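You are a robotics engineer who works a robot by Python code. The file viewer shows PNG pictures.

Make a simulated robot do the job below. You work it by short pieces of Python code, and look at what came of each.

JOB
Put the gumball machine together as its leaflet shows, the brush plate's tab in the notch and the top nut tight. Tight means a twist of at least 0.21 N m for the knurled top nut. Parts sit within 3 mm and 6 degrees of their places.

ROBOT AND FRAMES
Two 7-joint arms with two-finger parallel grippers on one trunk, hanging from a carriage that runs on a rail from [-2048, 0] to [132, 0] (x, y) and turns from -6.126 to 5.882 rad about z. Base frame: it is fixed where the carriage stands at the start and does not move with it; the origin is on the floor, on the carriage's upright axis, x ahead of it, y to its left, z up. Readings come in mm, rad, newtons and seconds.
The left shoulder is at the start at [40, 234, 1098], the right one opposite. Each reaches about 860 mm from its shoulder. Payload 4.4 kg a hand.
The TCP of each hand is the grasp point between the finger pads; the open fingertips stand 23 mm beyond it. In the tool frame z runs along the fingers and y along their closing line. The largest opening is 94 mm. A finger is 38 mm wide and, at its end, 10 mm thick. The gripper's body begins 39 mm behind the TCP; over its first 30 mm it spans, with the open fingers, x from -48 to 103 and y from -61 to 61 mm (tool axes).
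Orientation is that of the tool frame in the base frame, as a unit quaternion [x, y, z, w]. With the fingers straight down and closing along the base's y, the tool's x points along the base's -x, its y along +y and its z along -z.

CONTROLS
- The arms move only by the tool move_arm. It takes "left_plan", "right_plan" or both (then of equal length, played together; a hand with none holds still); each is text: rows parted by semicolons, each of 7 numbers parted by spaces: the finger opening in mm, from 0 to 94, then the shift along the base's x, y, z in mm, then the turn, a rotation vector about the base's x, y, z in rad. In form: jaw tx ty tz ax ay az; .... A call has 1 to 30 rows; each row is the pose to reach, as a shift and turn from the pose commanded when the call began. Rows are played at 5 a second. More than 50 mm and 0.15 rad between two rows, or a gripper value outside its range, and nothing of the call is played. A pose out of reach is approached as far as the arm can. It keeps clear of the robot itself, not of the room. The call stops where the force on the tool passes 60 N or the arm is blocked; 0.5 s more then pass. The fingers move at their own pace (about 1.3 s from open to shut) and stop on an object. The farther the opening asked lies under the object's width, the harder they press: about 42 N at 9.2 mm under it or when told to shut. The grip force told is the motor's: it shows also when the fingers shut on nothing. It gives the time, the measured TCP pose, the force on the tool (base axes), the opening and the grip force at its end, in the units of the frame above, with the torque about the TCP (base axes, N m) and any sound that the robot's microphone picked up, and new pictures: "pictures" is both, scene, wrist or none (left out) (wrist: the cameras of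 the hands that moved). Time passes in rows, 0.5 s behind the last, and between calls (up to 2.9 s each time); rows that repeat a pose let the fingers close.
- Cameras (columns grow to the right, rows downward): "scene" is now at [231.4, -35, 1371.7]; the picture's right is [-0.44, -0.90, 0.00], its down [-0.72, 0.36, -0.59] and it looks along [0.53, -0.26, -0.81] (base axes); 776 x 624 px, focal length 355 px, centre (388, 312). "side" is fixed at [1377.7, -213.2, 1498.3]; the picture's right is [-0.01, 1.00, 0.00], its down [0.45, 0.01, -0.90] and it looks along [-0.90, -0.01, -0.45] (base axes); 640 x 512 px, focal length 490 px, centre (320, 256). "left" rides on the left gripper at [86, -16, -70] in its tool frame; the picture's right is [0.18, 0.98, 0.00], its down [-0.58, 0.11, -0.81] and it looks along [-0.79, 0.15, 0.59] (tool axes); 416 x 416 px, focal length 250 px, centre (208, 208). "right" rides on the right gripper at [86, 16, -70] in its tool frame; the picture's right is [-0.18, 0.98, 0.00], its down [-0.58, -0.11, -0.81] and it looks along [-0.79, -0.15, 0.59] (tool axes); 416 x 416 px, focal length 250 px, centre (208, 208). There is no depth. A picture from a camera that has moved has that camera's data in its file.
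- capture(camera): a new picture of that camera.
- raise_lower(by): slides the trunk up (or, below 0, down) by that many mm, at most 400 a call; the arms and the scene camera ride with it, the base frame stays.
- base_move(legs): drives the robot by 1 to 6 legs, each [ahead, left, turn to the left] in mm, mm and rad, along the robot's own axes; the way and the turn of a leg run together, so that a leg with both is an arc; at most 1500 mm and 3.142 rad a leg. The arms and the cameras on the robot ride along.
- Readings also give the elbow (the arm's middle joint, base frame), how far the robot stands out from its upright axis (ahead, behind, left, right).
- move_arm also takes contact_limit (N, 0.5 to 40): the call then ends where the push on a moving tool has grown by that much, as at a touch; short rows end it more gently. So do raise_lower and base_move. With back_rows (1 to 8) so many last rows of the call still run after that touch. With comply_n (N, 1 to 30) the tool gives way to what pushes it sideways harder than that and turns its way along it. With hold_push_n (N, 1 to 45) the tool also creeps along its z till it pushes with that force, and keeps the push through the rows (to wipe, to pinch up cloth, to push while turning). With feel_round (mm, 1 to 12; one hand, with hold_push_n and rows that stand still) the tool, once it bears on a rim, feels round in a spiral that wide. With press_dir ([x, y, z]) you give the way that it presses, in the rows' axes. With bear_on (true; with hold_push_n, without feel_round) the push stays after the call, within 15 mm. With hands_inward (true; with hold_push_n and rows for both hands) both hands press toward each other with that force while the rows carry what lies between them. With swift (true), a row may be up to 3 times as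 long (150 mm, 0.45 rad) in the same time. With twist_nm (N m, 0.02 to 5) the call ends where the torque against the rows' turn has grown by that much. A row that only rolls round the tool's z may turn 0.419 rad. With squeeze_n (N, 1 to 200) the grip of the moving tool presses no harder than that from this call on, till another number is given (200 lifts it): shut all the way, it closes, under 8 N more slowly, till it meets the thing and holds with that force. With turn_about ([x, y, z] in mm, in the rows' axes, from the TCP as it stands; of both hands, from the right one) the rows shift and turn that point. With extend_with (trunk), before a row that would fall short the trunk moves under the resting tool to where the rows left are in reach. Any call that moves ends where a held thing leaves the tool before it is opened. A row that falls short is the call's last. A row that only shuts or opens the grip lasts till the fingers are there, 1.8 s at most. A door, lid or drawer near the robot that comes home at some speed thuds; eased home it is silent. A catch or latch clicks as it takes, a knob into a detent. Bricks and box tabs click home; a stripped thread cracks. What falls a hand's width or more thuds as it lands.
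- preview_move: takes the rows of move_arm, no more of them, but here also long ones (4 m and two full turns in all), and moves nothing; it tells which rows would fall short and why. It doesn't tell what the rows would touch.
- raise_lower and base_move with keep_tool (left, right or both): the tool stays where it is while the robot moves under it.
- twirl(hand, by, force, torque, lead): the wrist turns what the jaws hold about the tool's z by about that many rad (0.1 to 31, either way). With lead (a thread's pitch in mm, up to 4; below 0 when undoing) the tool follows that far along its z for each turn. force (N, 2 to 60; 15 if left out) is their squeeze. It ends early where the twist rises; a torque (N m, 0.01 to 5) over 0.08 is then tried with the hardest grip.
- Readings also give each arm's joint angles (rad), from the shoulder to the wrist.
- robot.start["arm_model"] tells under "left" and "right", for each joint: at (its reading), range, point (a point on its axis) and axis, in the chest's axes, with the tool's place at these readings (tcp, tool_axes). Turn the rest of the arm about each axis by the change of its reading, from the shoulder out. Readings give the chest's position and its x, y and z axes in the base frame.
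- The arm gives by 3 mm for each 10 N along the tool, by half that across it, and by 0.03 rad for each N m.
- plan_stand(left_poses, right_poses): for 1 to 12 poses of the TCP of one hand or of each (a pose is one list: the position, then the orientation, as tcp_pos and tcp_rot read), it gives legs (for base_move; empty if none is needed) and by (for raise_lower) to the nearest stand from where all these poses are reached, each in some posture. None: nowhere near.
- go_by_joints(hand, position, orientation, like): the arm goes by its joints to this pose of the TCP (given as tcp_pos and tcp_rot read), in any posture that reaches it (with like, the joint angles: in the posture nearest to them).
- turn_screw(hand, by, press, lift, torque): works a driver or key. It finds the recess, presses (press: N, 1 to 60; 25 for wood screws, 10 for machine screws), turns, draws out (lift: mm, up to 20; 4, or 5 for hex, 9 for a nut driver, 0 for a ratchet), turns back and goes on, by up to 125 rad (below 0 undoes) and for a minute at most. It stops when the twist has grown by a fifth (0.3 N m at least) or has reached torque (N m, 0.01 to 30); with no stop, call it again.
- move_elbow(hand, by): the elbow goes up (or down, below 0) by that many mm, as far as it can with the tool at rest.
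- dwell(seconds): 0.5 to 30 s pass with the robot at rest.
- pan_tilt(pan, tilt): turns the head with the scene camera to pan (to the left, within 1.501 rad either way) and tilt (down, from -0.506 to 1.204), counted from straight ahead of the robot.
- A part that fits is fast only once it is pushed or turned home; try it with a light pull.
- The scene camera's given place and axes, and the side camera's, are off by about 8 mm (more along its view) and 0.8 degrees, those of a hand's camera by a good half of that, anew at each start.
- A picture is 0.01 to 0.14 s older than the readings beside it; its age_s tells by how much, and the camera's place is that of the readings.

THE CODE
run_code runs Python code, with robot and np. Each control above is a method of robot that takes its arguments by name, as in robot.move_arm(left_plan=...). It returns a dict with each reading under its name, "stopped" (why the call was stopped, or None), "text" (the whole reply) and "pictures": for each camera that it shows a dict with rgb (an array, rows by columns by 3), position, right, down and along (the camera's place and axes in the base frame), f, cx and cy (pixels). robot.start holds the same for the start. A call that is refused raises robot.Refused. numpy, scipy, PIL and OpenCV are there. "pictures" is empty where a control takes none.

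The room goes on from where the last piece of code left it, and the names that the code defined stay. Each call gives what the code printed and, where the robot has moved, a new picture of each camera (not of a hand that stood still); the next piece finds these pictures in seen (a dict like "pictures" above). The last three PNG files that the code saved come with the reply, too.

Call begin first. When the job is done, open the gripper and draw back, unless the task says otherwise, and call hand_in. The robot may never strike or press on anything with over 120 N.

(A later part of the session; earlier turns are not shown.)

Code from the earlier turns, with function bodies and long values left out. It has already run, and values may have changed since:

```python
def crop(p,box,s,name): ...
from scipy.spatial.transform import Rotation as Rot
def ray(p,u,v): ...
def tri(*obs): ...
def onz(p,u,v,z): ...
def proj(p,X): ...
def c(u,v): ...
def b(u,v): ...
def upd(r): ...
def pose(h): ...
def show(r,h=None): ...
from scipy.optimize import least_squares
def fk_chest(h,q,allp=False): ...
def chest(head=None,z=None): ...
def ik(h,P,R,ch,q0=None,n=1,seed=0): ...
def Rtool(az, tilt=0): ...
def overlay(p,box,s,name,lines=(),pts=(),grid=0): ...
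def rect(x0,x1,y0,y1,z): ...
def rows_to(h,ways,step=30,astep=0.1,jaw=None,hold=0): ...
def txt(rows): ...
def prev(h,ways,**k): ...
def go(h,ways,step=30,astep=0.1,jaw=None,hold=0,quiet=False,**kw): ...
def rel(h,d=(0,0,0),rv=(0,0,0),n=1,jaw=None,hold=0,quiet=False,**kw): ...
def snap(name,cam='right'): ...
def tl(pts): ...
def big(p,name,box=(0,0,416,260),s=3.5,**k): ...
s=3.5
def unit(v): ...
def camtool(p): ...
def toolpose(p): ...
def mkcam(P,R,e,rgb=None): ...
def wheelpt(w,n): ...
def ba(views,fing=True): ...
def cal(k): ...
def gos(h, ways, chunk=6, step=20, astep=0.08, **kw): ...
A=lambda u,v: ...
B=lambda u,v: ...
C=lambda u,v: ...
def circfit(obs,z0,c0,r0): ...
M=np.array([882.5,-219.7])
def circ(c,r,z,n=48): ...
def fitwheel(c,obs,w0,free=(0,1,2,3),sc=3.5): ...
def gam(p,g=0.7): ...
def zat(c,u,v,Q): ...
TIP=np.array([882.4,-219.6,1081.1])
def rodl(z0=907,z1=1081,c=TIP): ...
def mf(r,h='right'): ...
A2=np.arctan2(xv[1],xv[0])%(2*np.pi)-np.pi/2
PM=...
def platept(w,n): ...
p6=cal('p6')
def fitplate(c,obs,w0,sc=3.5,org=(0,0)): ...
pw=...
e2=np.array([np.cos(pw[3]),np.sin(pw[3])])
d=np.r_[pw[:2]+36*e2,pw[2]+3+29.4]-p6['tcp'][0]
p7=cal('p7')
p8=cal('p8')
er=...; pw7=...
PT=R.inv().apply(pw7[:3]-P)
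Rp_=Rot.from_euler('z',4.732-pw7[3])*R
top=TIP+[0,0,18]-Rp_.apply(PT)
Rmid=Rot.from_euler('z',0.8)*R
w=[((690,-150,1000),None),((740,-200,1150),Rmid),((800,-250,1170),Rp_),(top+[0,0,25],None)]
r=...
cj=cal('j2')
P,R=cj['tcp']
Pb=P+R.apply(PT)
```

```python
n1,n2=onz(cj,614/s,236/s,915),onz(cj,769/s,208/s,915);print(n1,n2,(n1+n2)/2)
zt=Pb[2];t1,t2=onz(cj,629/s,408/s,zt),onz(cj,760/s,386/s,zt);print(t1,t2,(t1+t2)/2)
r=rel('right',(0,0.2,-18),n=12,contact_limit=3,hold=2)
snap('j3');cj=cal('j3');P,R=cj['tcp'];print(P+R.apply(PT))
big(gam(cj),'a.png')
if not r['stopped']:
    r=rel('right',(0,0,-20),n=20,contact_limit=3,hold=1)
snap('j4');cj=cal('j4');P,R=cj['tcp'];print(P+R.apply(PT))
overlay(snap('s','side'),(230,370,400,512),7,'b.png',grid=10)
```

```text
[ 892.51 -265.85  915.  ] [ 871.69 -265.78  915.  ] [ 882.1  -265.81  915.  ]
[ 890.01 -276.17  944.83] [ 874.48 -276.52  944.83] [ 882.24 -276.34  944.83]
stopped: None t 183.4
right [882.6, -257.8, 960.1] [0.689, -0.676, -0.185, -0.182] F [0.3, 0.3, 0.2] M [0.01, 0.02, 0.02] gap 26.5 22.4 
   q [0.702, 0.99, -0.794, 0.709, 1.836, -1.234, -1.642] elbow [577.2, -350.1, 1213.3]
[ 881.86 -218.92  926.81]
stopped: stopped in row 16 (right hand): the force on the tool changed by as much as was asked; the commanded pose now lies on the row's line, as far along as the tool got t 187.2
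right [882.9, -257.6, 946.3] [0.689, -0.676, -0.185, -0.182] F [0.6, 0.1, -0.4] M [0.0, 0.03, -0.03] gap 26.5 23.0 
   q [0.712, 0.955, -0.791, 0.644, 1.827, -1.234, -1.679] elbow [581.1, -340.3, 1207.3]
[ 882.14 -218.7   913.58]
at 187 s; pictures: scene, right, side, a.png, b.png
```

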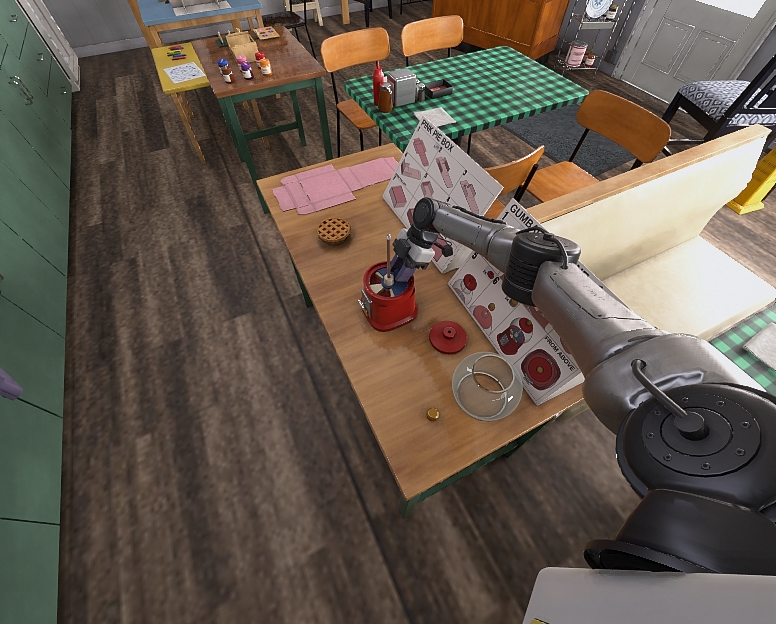

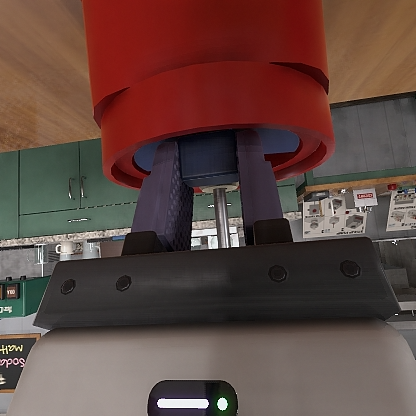

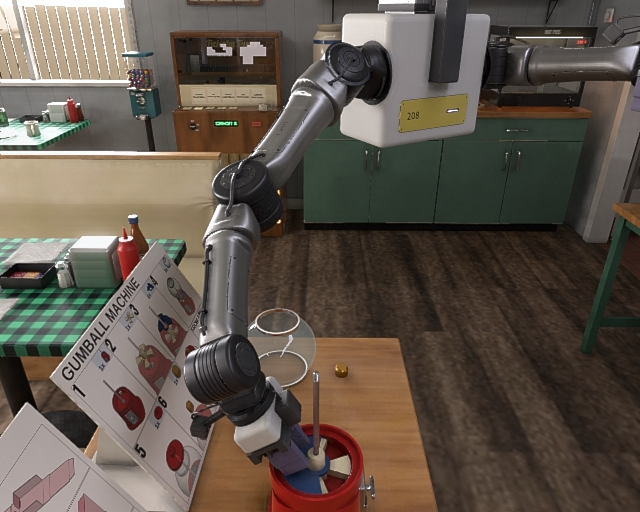

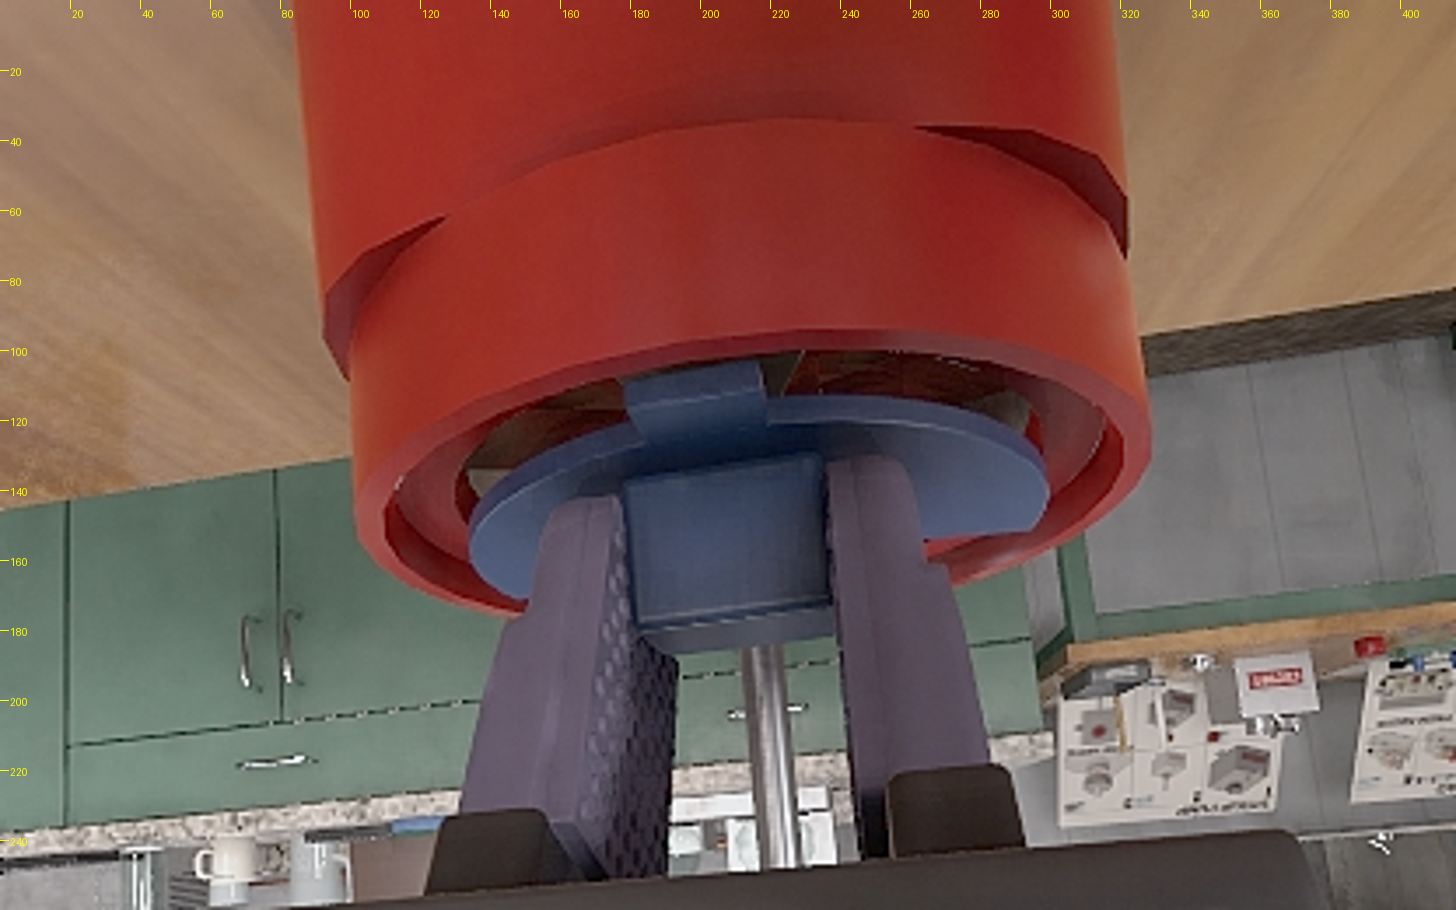

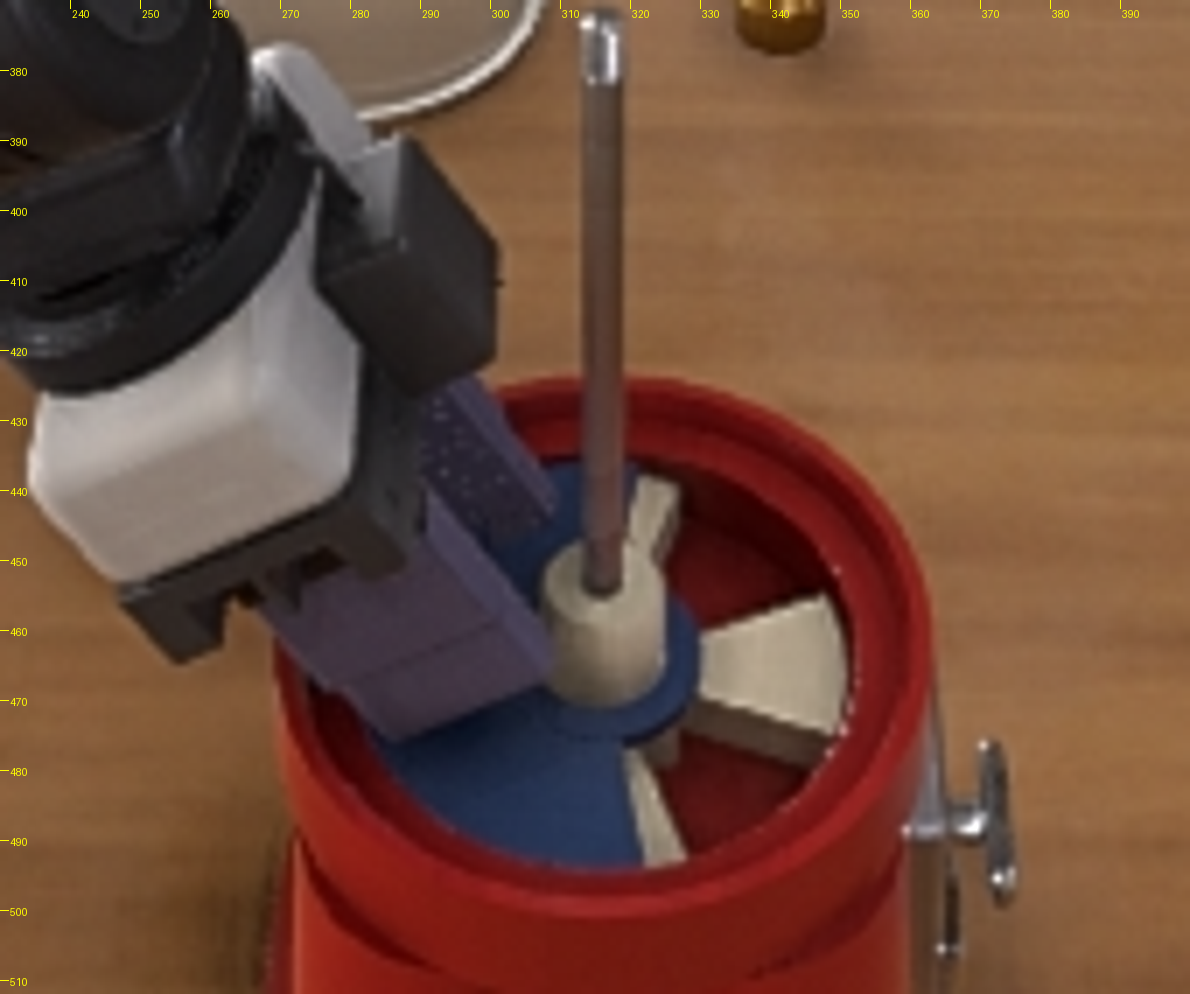

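```python
rel('right',jaw=32,hold=4)
r=rel('right',(0,-12,45),n=8,contact_limit=6)
gos('right',[((875,-300,1040),None),((860,-300,1050),Rtool(4.6,0.05))],jaw=94)
snap('m5');m5=cal('m5')
pm=np.array([882.5,-219.7,913.5,4.732])
overlay(gam(m5),(110,20,300,190),7,'a.png',grid=10,pts=[(platept(pm,k),'cyan') for k in PM],lines=[(circ(M,66.7,922.6),'lime')])
overlay(snap('s','side'),(250,400,390,512),8,'b.png',grid=10)
```

```text
stopped: None t 188.8
right [882.8, -257.6, 946.3] [0.689, -0.676, -0.185, -0.182] F [0.7, -0.7, 0.7] M [-0.01, 0.0, 0.0] gap 32.0 0.1 
   q [0.712, 0.955, -0.791, 0.644, 1.827, -1.234, -1.679] elbow [581.1, -340.3, 1207.3]
stopped: None t 191.2
right [882.1, -270.5, 992.1] [0.689, -0.676, -0.185, -0.182] F [0.2, 0.0, 0.2] M [-0.03, -0.04, -0.02] gap 32.0 0.1 
   q [0.688, 1.059, -0.764, 0.803, 1.836, -1.267, -1.588] elbow [570.2, -370.3, 1227.7]
stopped: None t 194.7
right [861.1, -299.8, 1052.4] [-0.666, 0.746, 0.017, 0.016] F [-0.5, -0.5, 0.1] M [-0.03, -0.03, -0.02] gap 94.2 0.0 
   q [0.747, 1.244, -0.881, 1.21, 1.426, -1.368, -1.023] elbow [557.4, -418.9, 1276.3]
at 195 s; pictures: scene, right, side, a.png, b.png
```

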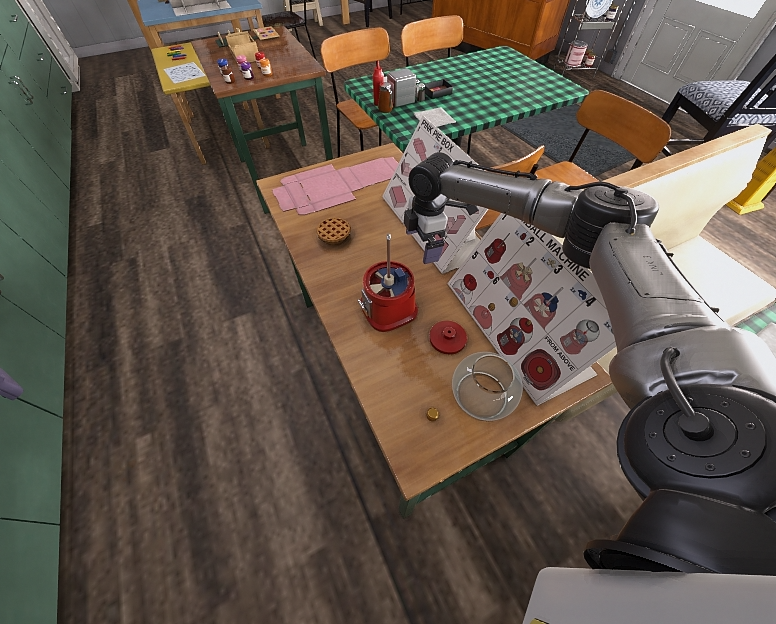

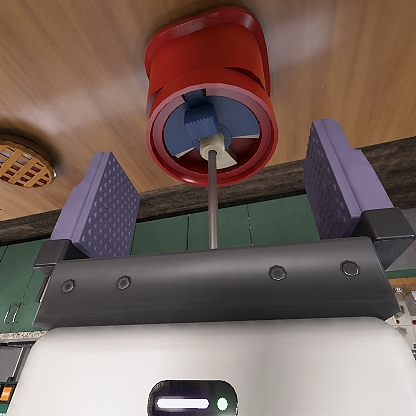

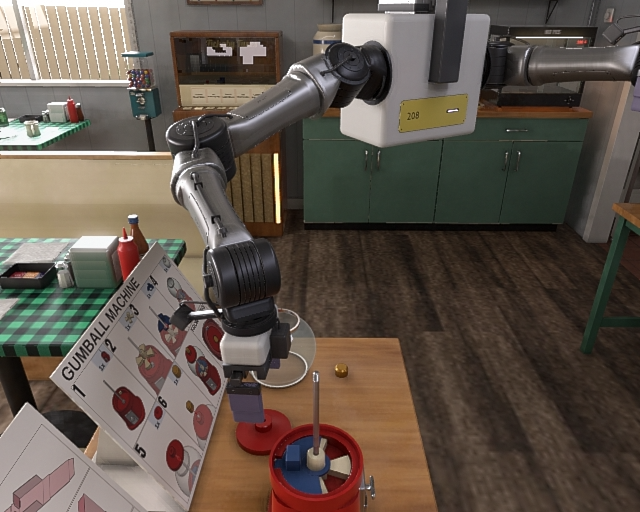

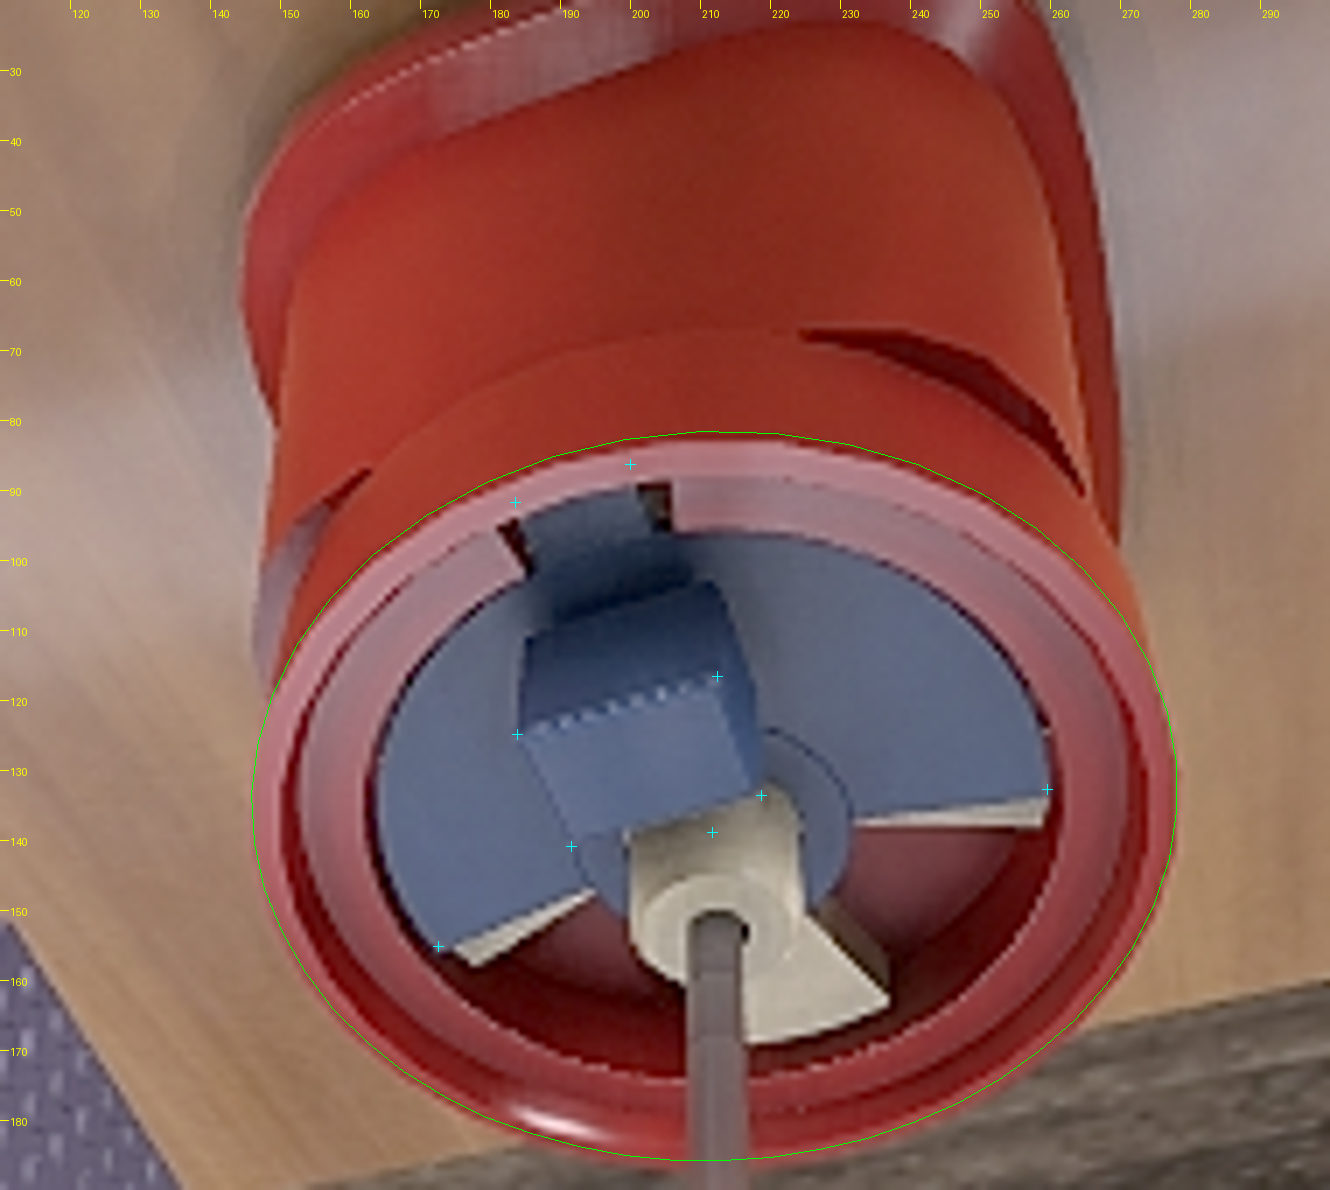

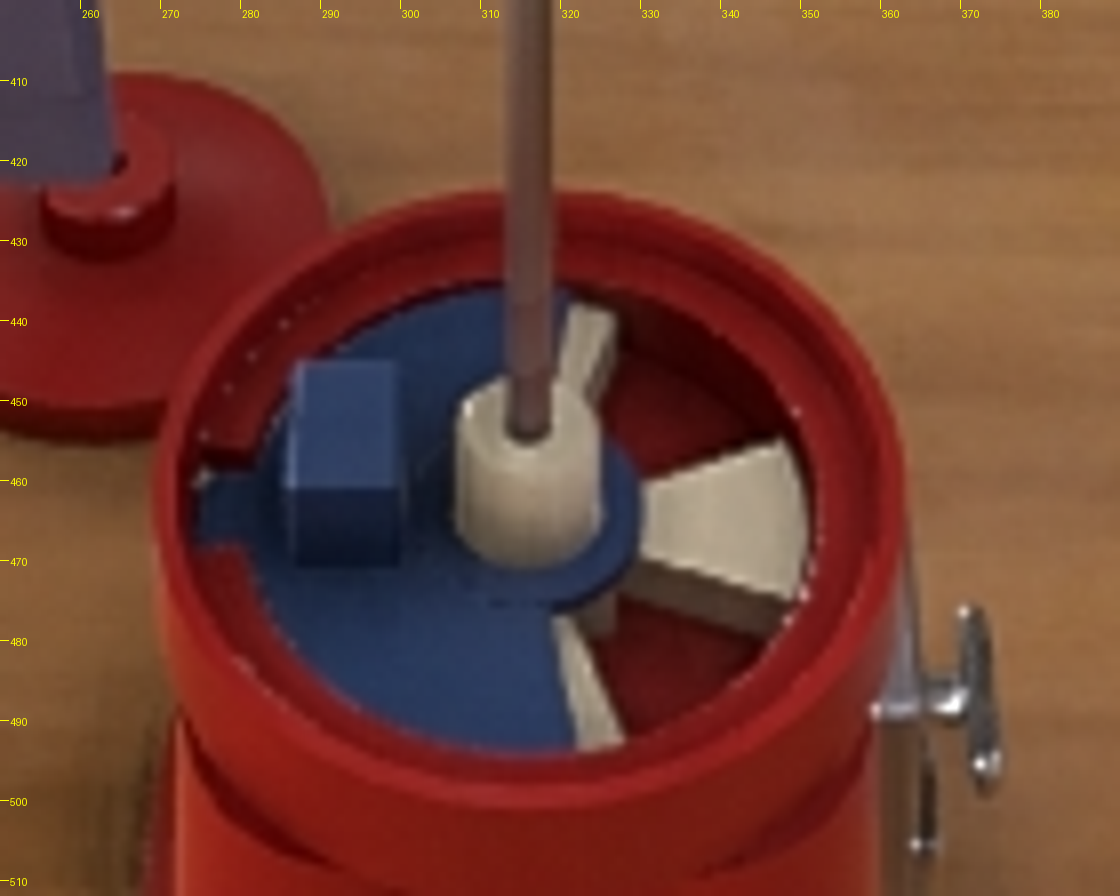

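```python
gos('right',[((780,-300,1060),Rtool(4.0,0.0)),((620,-300,1040),Rtool(np.pi,0)),((515,-305,1010),None)]);big(snap('o1'),'a.png')
gos('right',[((530,-275,1010),Rtool(2.1,0))]);big(snap('o2'),'b.png')
gos('right',[((515,-305,1010),Rtool(np.pi,0)),((520,-330,1010),Rtool(4.1,0))]);big(snap('o3'),'c.png')
```

```text
stopped: None t 202.0
right [514.7, -305.0, 1011.4] [-0.002, 1.0, 0.0, -0.003] F [0.4, -0.2, 1.3] M [0.02, -0.02, 0.04] gap 94.2 0.1 
   q [0.337, 1.824, -1.349, 2.361, 0.906, -0.733, 1.421] elbow [461.3, -500.2, 1427.5]
stopped: None t 206.3
right [529.9, -274.0, 1010.7] [0.496, 0.869, -0.001, -0.001] F [-0.6, 0.1, -0.5] M [0.01, -0.01, -0.01] gap 94.2 0.0 
   q [0.469, 1.74, -1.365, 2.358, 0.962, -0.867, 2.452] elbow [471.6, -502.6, 1399.2]
stopped: None t 213.5
right [519.6, -330.2, 1008.8] [-0.46, 0.888, 0.0, -0.002] F [0.3, 0.2, 0.1] M [0.0, -0.03, -0.02] gap 94.2 0.2 
   q [0.134, 1.881, -1.229, 2.314, 0.909, -0.602, 0.466] elbow [470.2, -491.4, 1450.3]
at 214 s; pictures: scene, right, side, a.png, b.png, c.png
```

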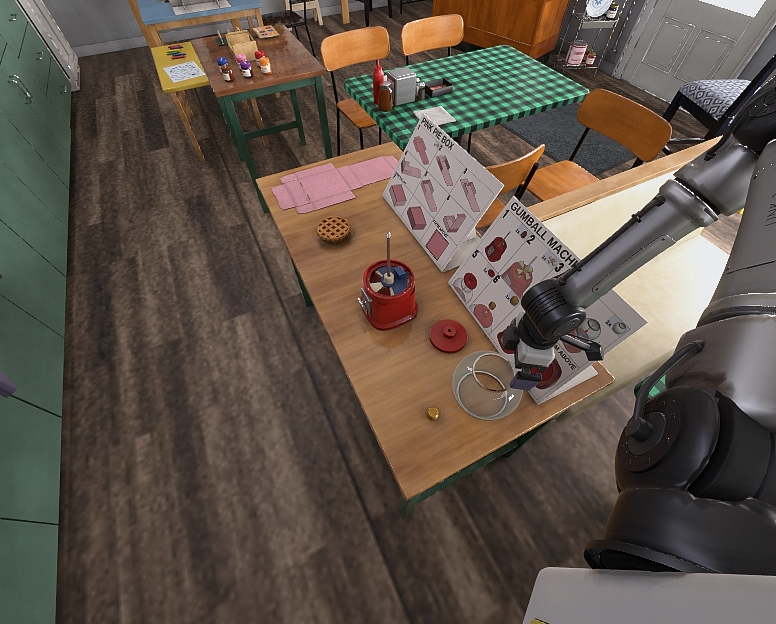

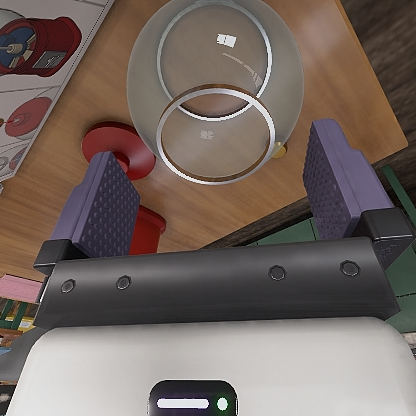

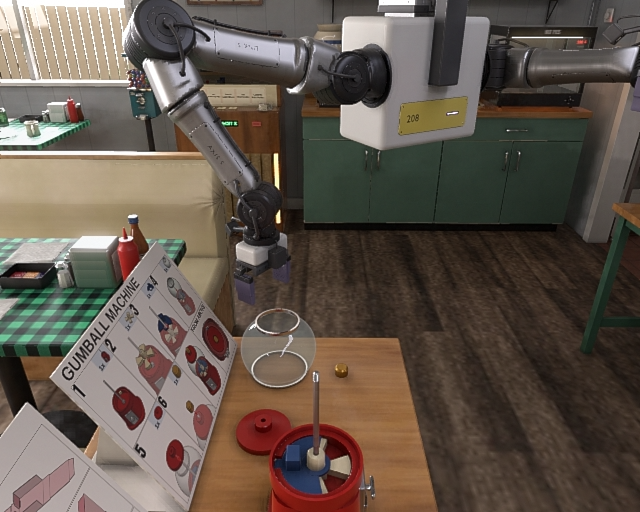

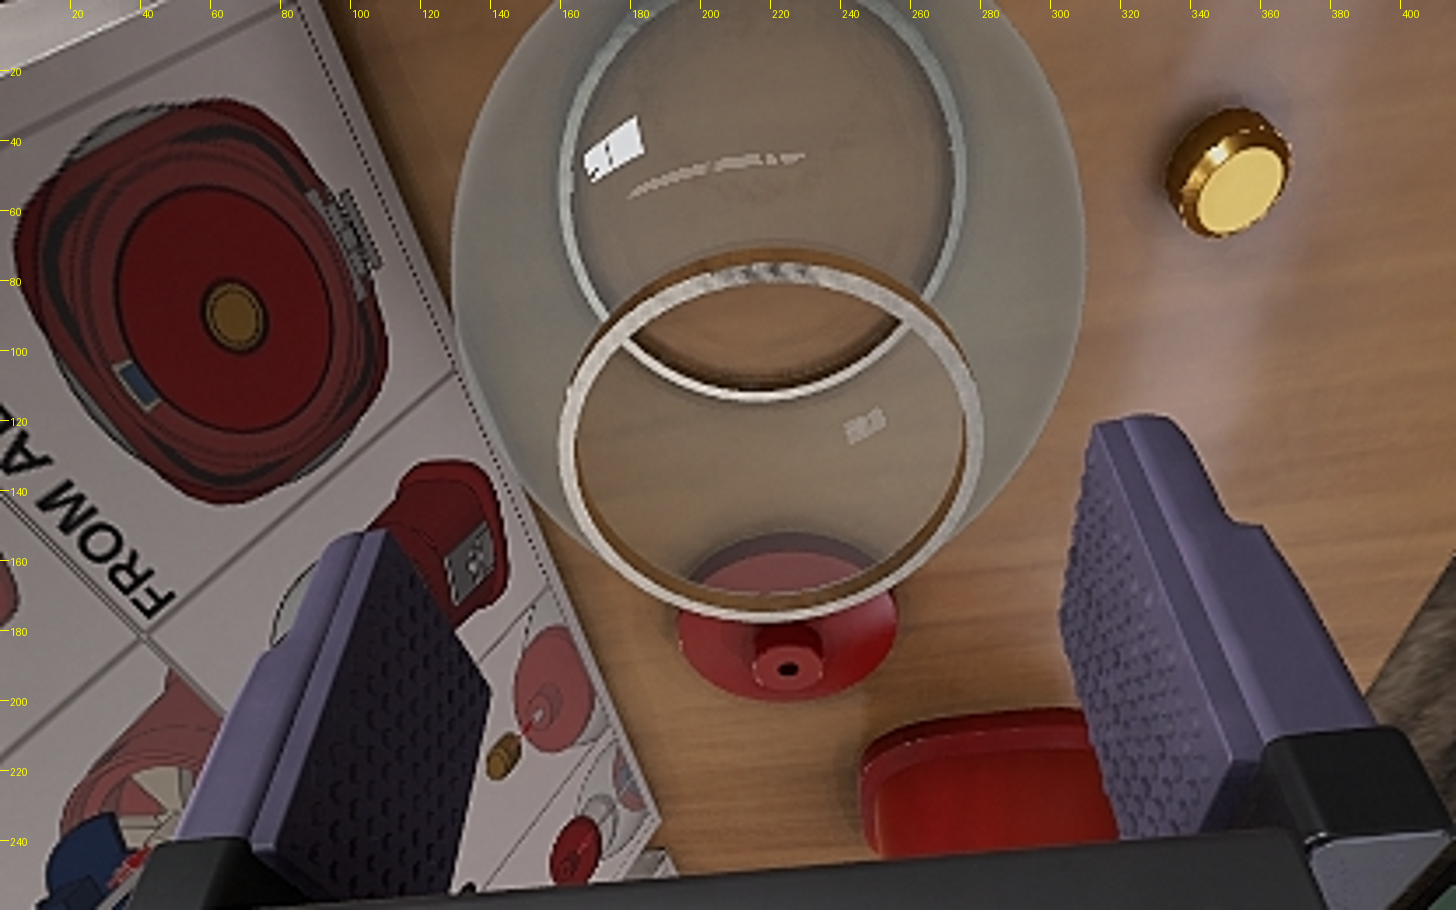

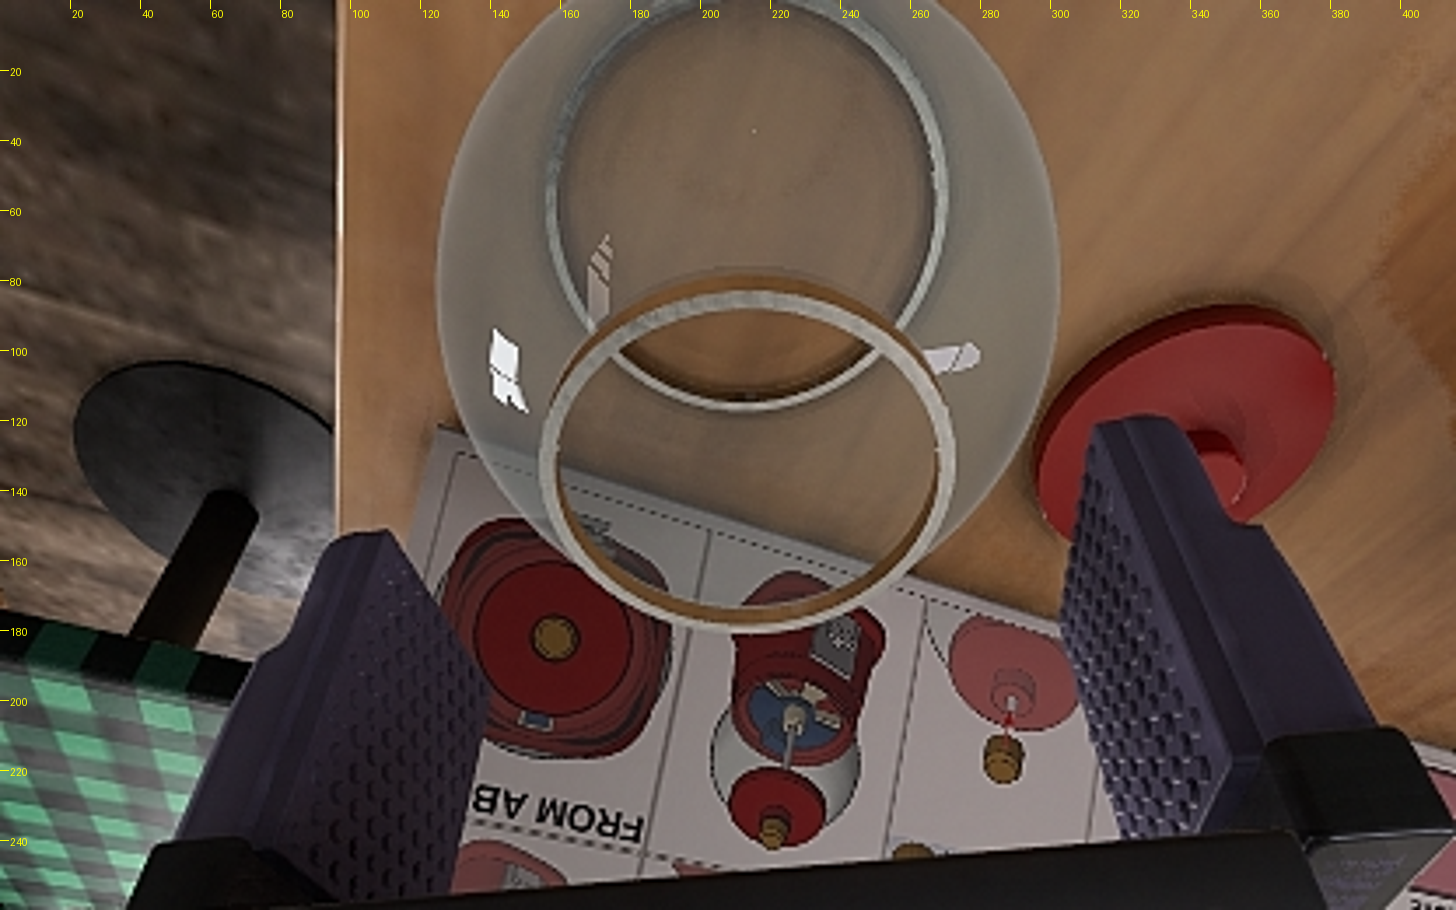

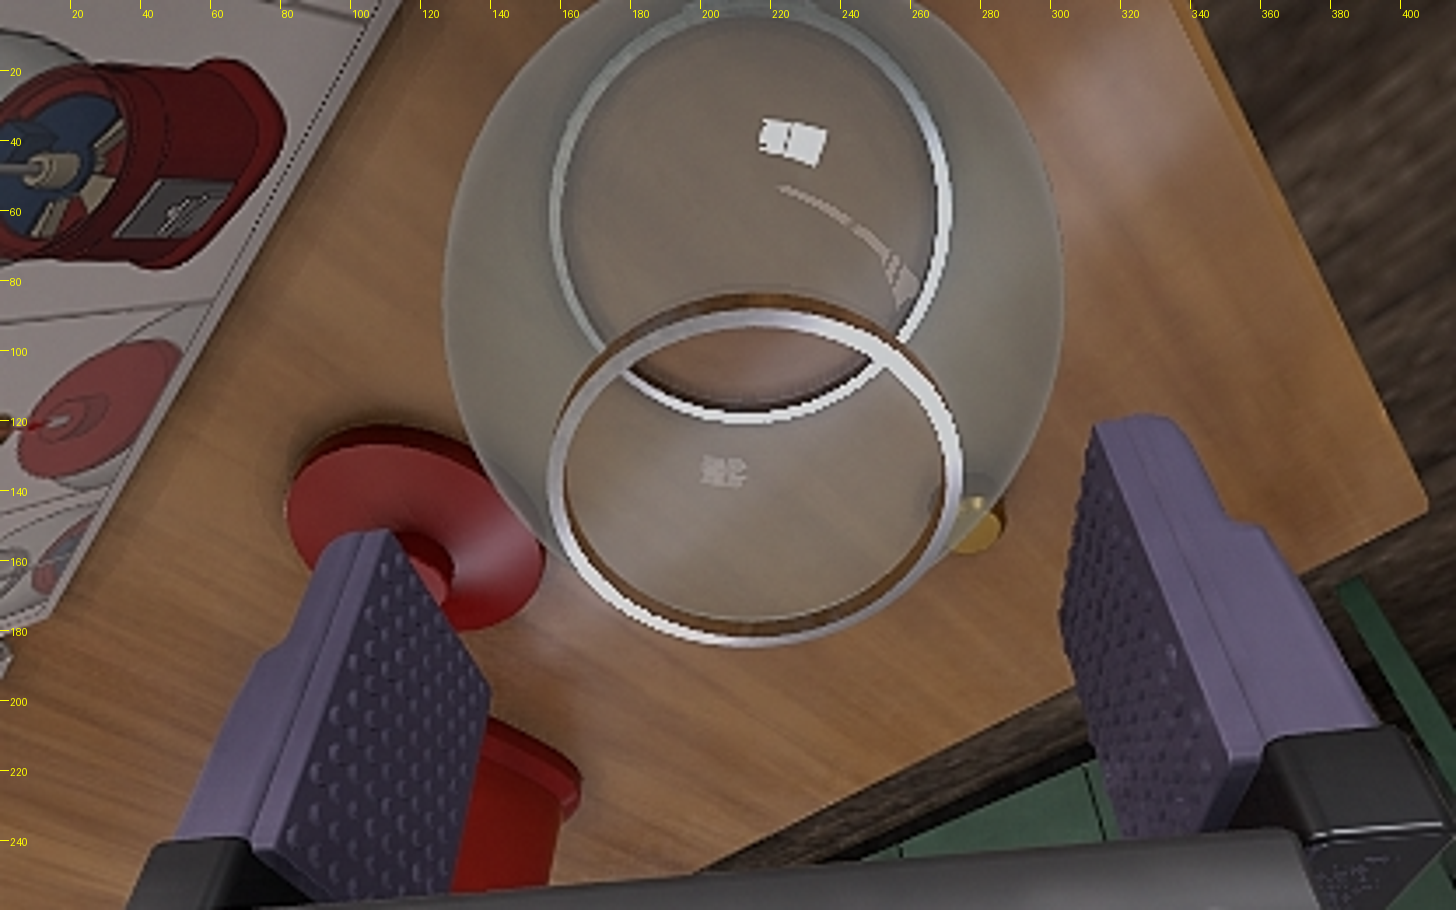

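```python
o1,o2,o3=cal('o1'),cal('o2'),cal('o3')
f_=lambda c,L:[(c,u/s,v/s) for u,v in L]
to=circfit(f_(o1,[(559,447),(984,440),(772,262),(768,623)])+f_(o2,[(539,465),(957,460),(750,290),(750,633)])+f_(o3,[(547,485),(963,478),(755,309),(752,647)]),925,(540,-305),45);print('top outer',to)
ti=circfit(f_(o1,[(575,447),(967,440),(772,283),(768,612)])+f_(o2,[(556,465),(940,460),(750,309),(750,622)])+f_(o3,[(564,485),(946,478),(755,327),(752,636)]),925,(540,-305),42);print('top inner',ti)
tb_=circfit(f_(o1,[(772,247)])+f_(o2,[(750,274)])+f_(o3,[(755,292)]),920,(540,-305),45) if 0 else None
for c_,uv in ((o1,(772,247)),(o2,(750,274)),(o3,(755,292))):
    Q=onz(c_,uv[0]/s,uv[1]/s+4.5,to[0][2]);print('collar bottom',zat(c_,uv[0]/s,uv[1]/s,Q))
bo=circfit(f_(o1,[(559,195),(966,185),(760,403)])+f_(o2,[(545,200),(948,195),(748,411)])+f_(o3,[(549,215),(952,208),(748,424),(750,5)]),805,(540,-305),58);print('bottom outer',bo)
# sphere from its outline
sil=f_(o1,[(451,262),(1086,255),(520,495),(1000,485),(555,0),(965,0)])+f_(o2,[(436,280),(1061,275),(545,10),(950,10)])+f_(o3,[(443,300),(1064,285),(600,0),(900,0)])
def f(x):
    out=[]
    for o_ in sil:
        a,d=ray(*o_);v=x[:3]-a;out.append(np.linalg.norm(v-d*(v@d))-x[3])
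    return out
ss=least_squares(f,[540,-305,860,75]);print(ss.x,np.abs(ss.fun).max())
```

```text
top outer (array([ 542.53, -303.31,  927.49,   45.07]), np.float64(0.9035042141682368))
top inner (array([ 542.55, -303.34,  927.03,   41.51]), np.float64(1.0451993513254791))
collar bottom [ 498.44 -295.52  921.63]
collar bottom [ 526.61 -261.47  921.78]
collar bottom [ 510.46 -335.9   921.86]
bottom outer (array([ 542.36, -302.97,  806.45,   59.94]), np.float64(0.7488928597760562))
[ 542.57 -303.58  859.9    78.12] 2.011209220611761
at 214 s; pictures: none, as the robot has not moved
```

```python
GC=np.array([542.5,-303.3])
gos('right',[(np.r_[GC,1000],Rtool(np.pi,0))])
go('right',(np.r_[GC,957],Rtool(np.pi,0)),step=8,hold=2,contact_limit=4)
snap('o4');o4=cal('o4');print(o4['tcp'][0])
big(o4,'a.png',lines=[(circ(GC,45,927.4),'red'),(circ(GC,60,806.4),'red')])
```

```text
stopped: None t 216.7
right [542.3, -304.3, 1000.0] [0.002, 1.0, 0.0, 0.001] F [-0.1, 0.6, 0.6] M [-0.05, -0.01, -0.01] gap 94.2 0.0 
   q [0.293, 1.785, -1.26, 2.283, 0.986, -0.737, 1.36] elbow [471.1, -495.9, 1417.6]
stopped: None t 219.0
right [540.3, -302.5, 957.2] [-0.001, 1.0, 0.0, 0.001] F [0.3, -0.3, 0.5] M [0.03, 0.0, 0.02] gap 94.2 0.0 
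   q [0.267, 1.677, -1.292, 2.196, 0.895, -0.724, 1.403] elbow [485.7, -497.5, 1375.9]
[ 541.09 -301.88  956.86]
at 219 s; pictures: scene, right, side, a.png
```

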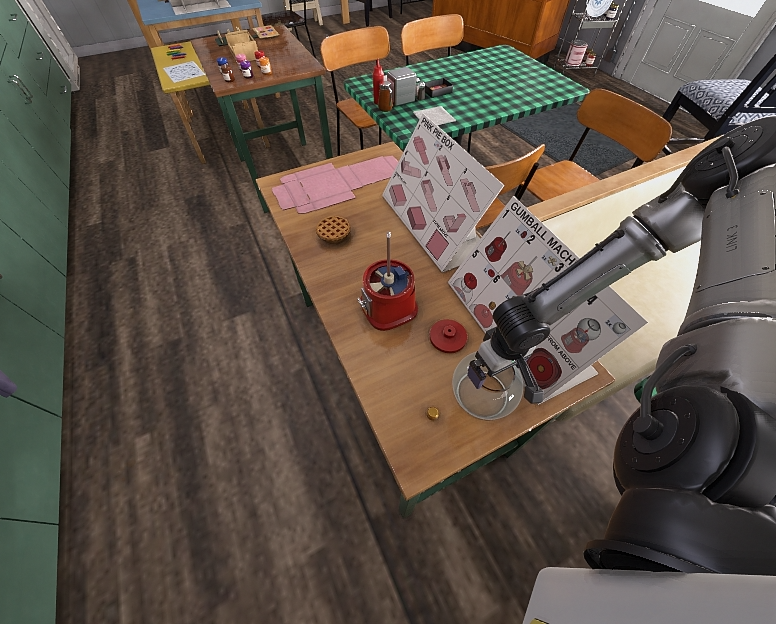

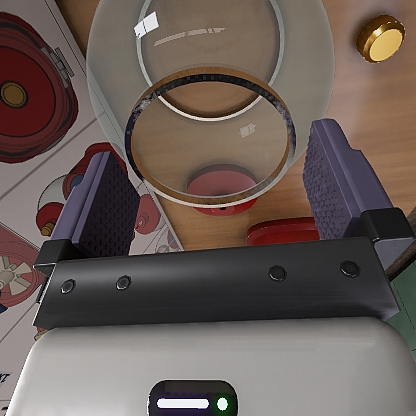

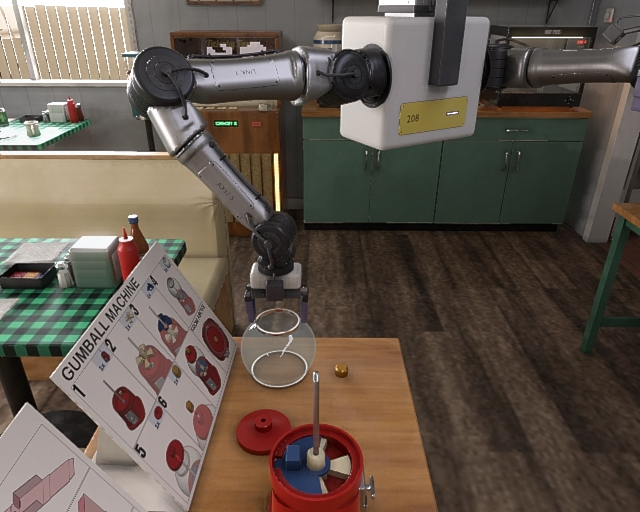

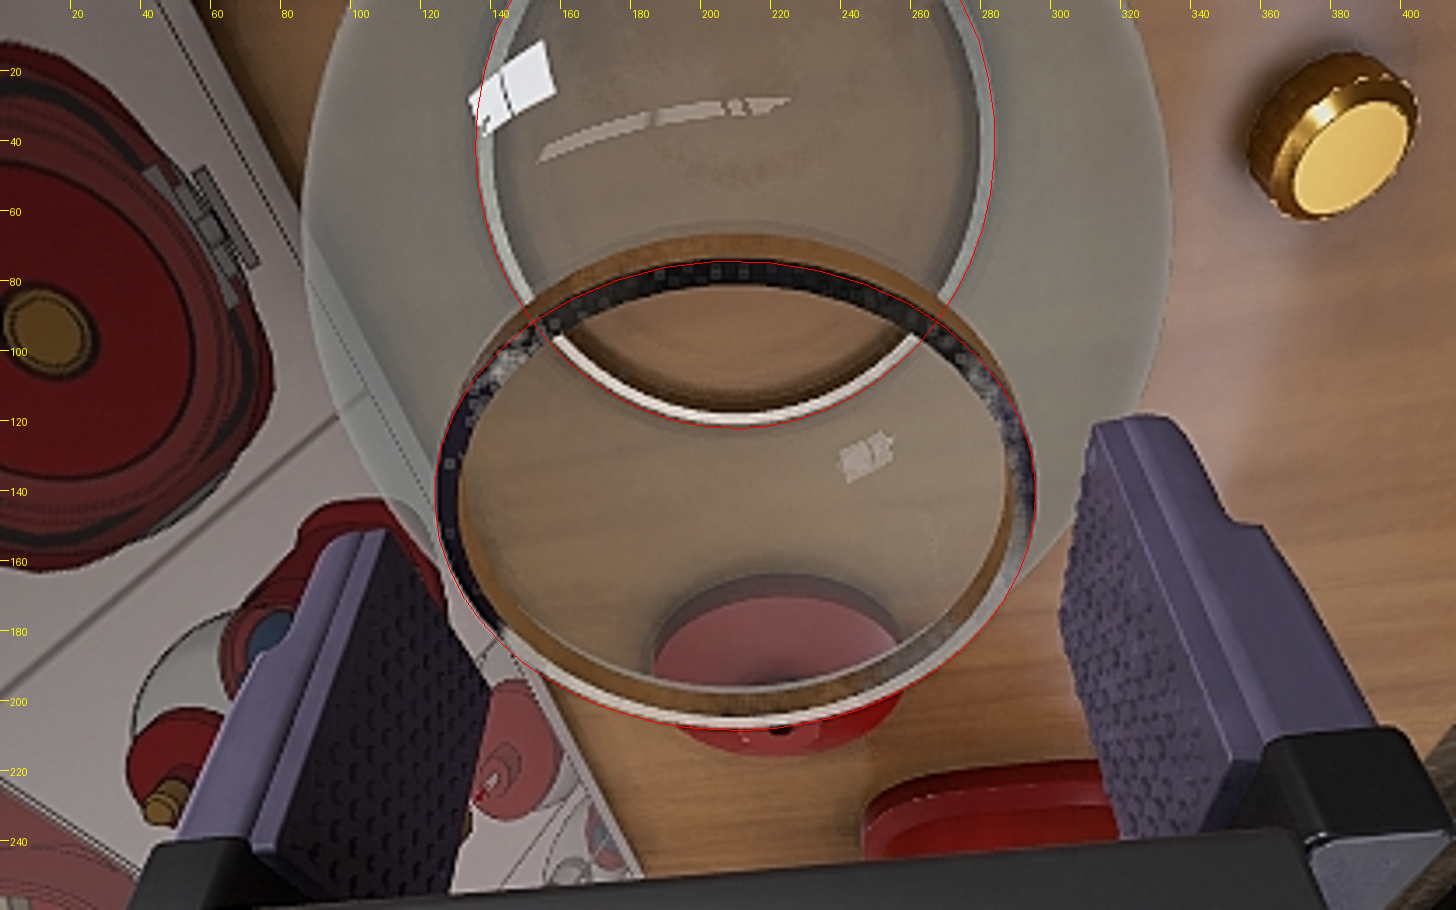

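```python
rel('right',(1.2,-1.2,0),hold=1)
r=rel('right',(0,0,-15),n=15,hold=1,contact_limit=2.5)
snap('o5');o5=cal('o5');print(o5['tcp'][0])
big(o5,'a.png',lines=[(circ(GC,45,927.4),'red'),(circ(GC,60,806.4),'red')])
overlay(snap('s','side'),(230,270,330,360),10,'b.png',grid=10)
```

```text
stopped: None t 219.5
right [542.4, -302.4, 956.9] [-0.001, 1.0, 0.0, 0.001] F [-0.2, 0.0, -1.2] M [0.03, 0.0, 0.0] gap 94.2 0.2 
   q [0.267, 1.679, -1.29, 2.194, 0.899, -0.723, 1.4] elbow [485.7, -497.5, 1375.9]
stopped: None t 222.9
right [542.4, -303.7, 943.2] [-0.001, 1.0, 0.0, 0.001] F [-0.2, -0.4, -0.7] M [0.01, 0.02, 0.01] gap 94.2 0.1 
   q [0.257, 1.646, -1.299, 2.161, 0.874, -0.716, 1.408] elbow [486.8, -494.9, 1364.1]
[ 542.6  -303.12  943.15]
at 223 s; pictures: scene, right, side, a.png, b.png
```

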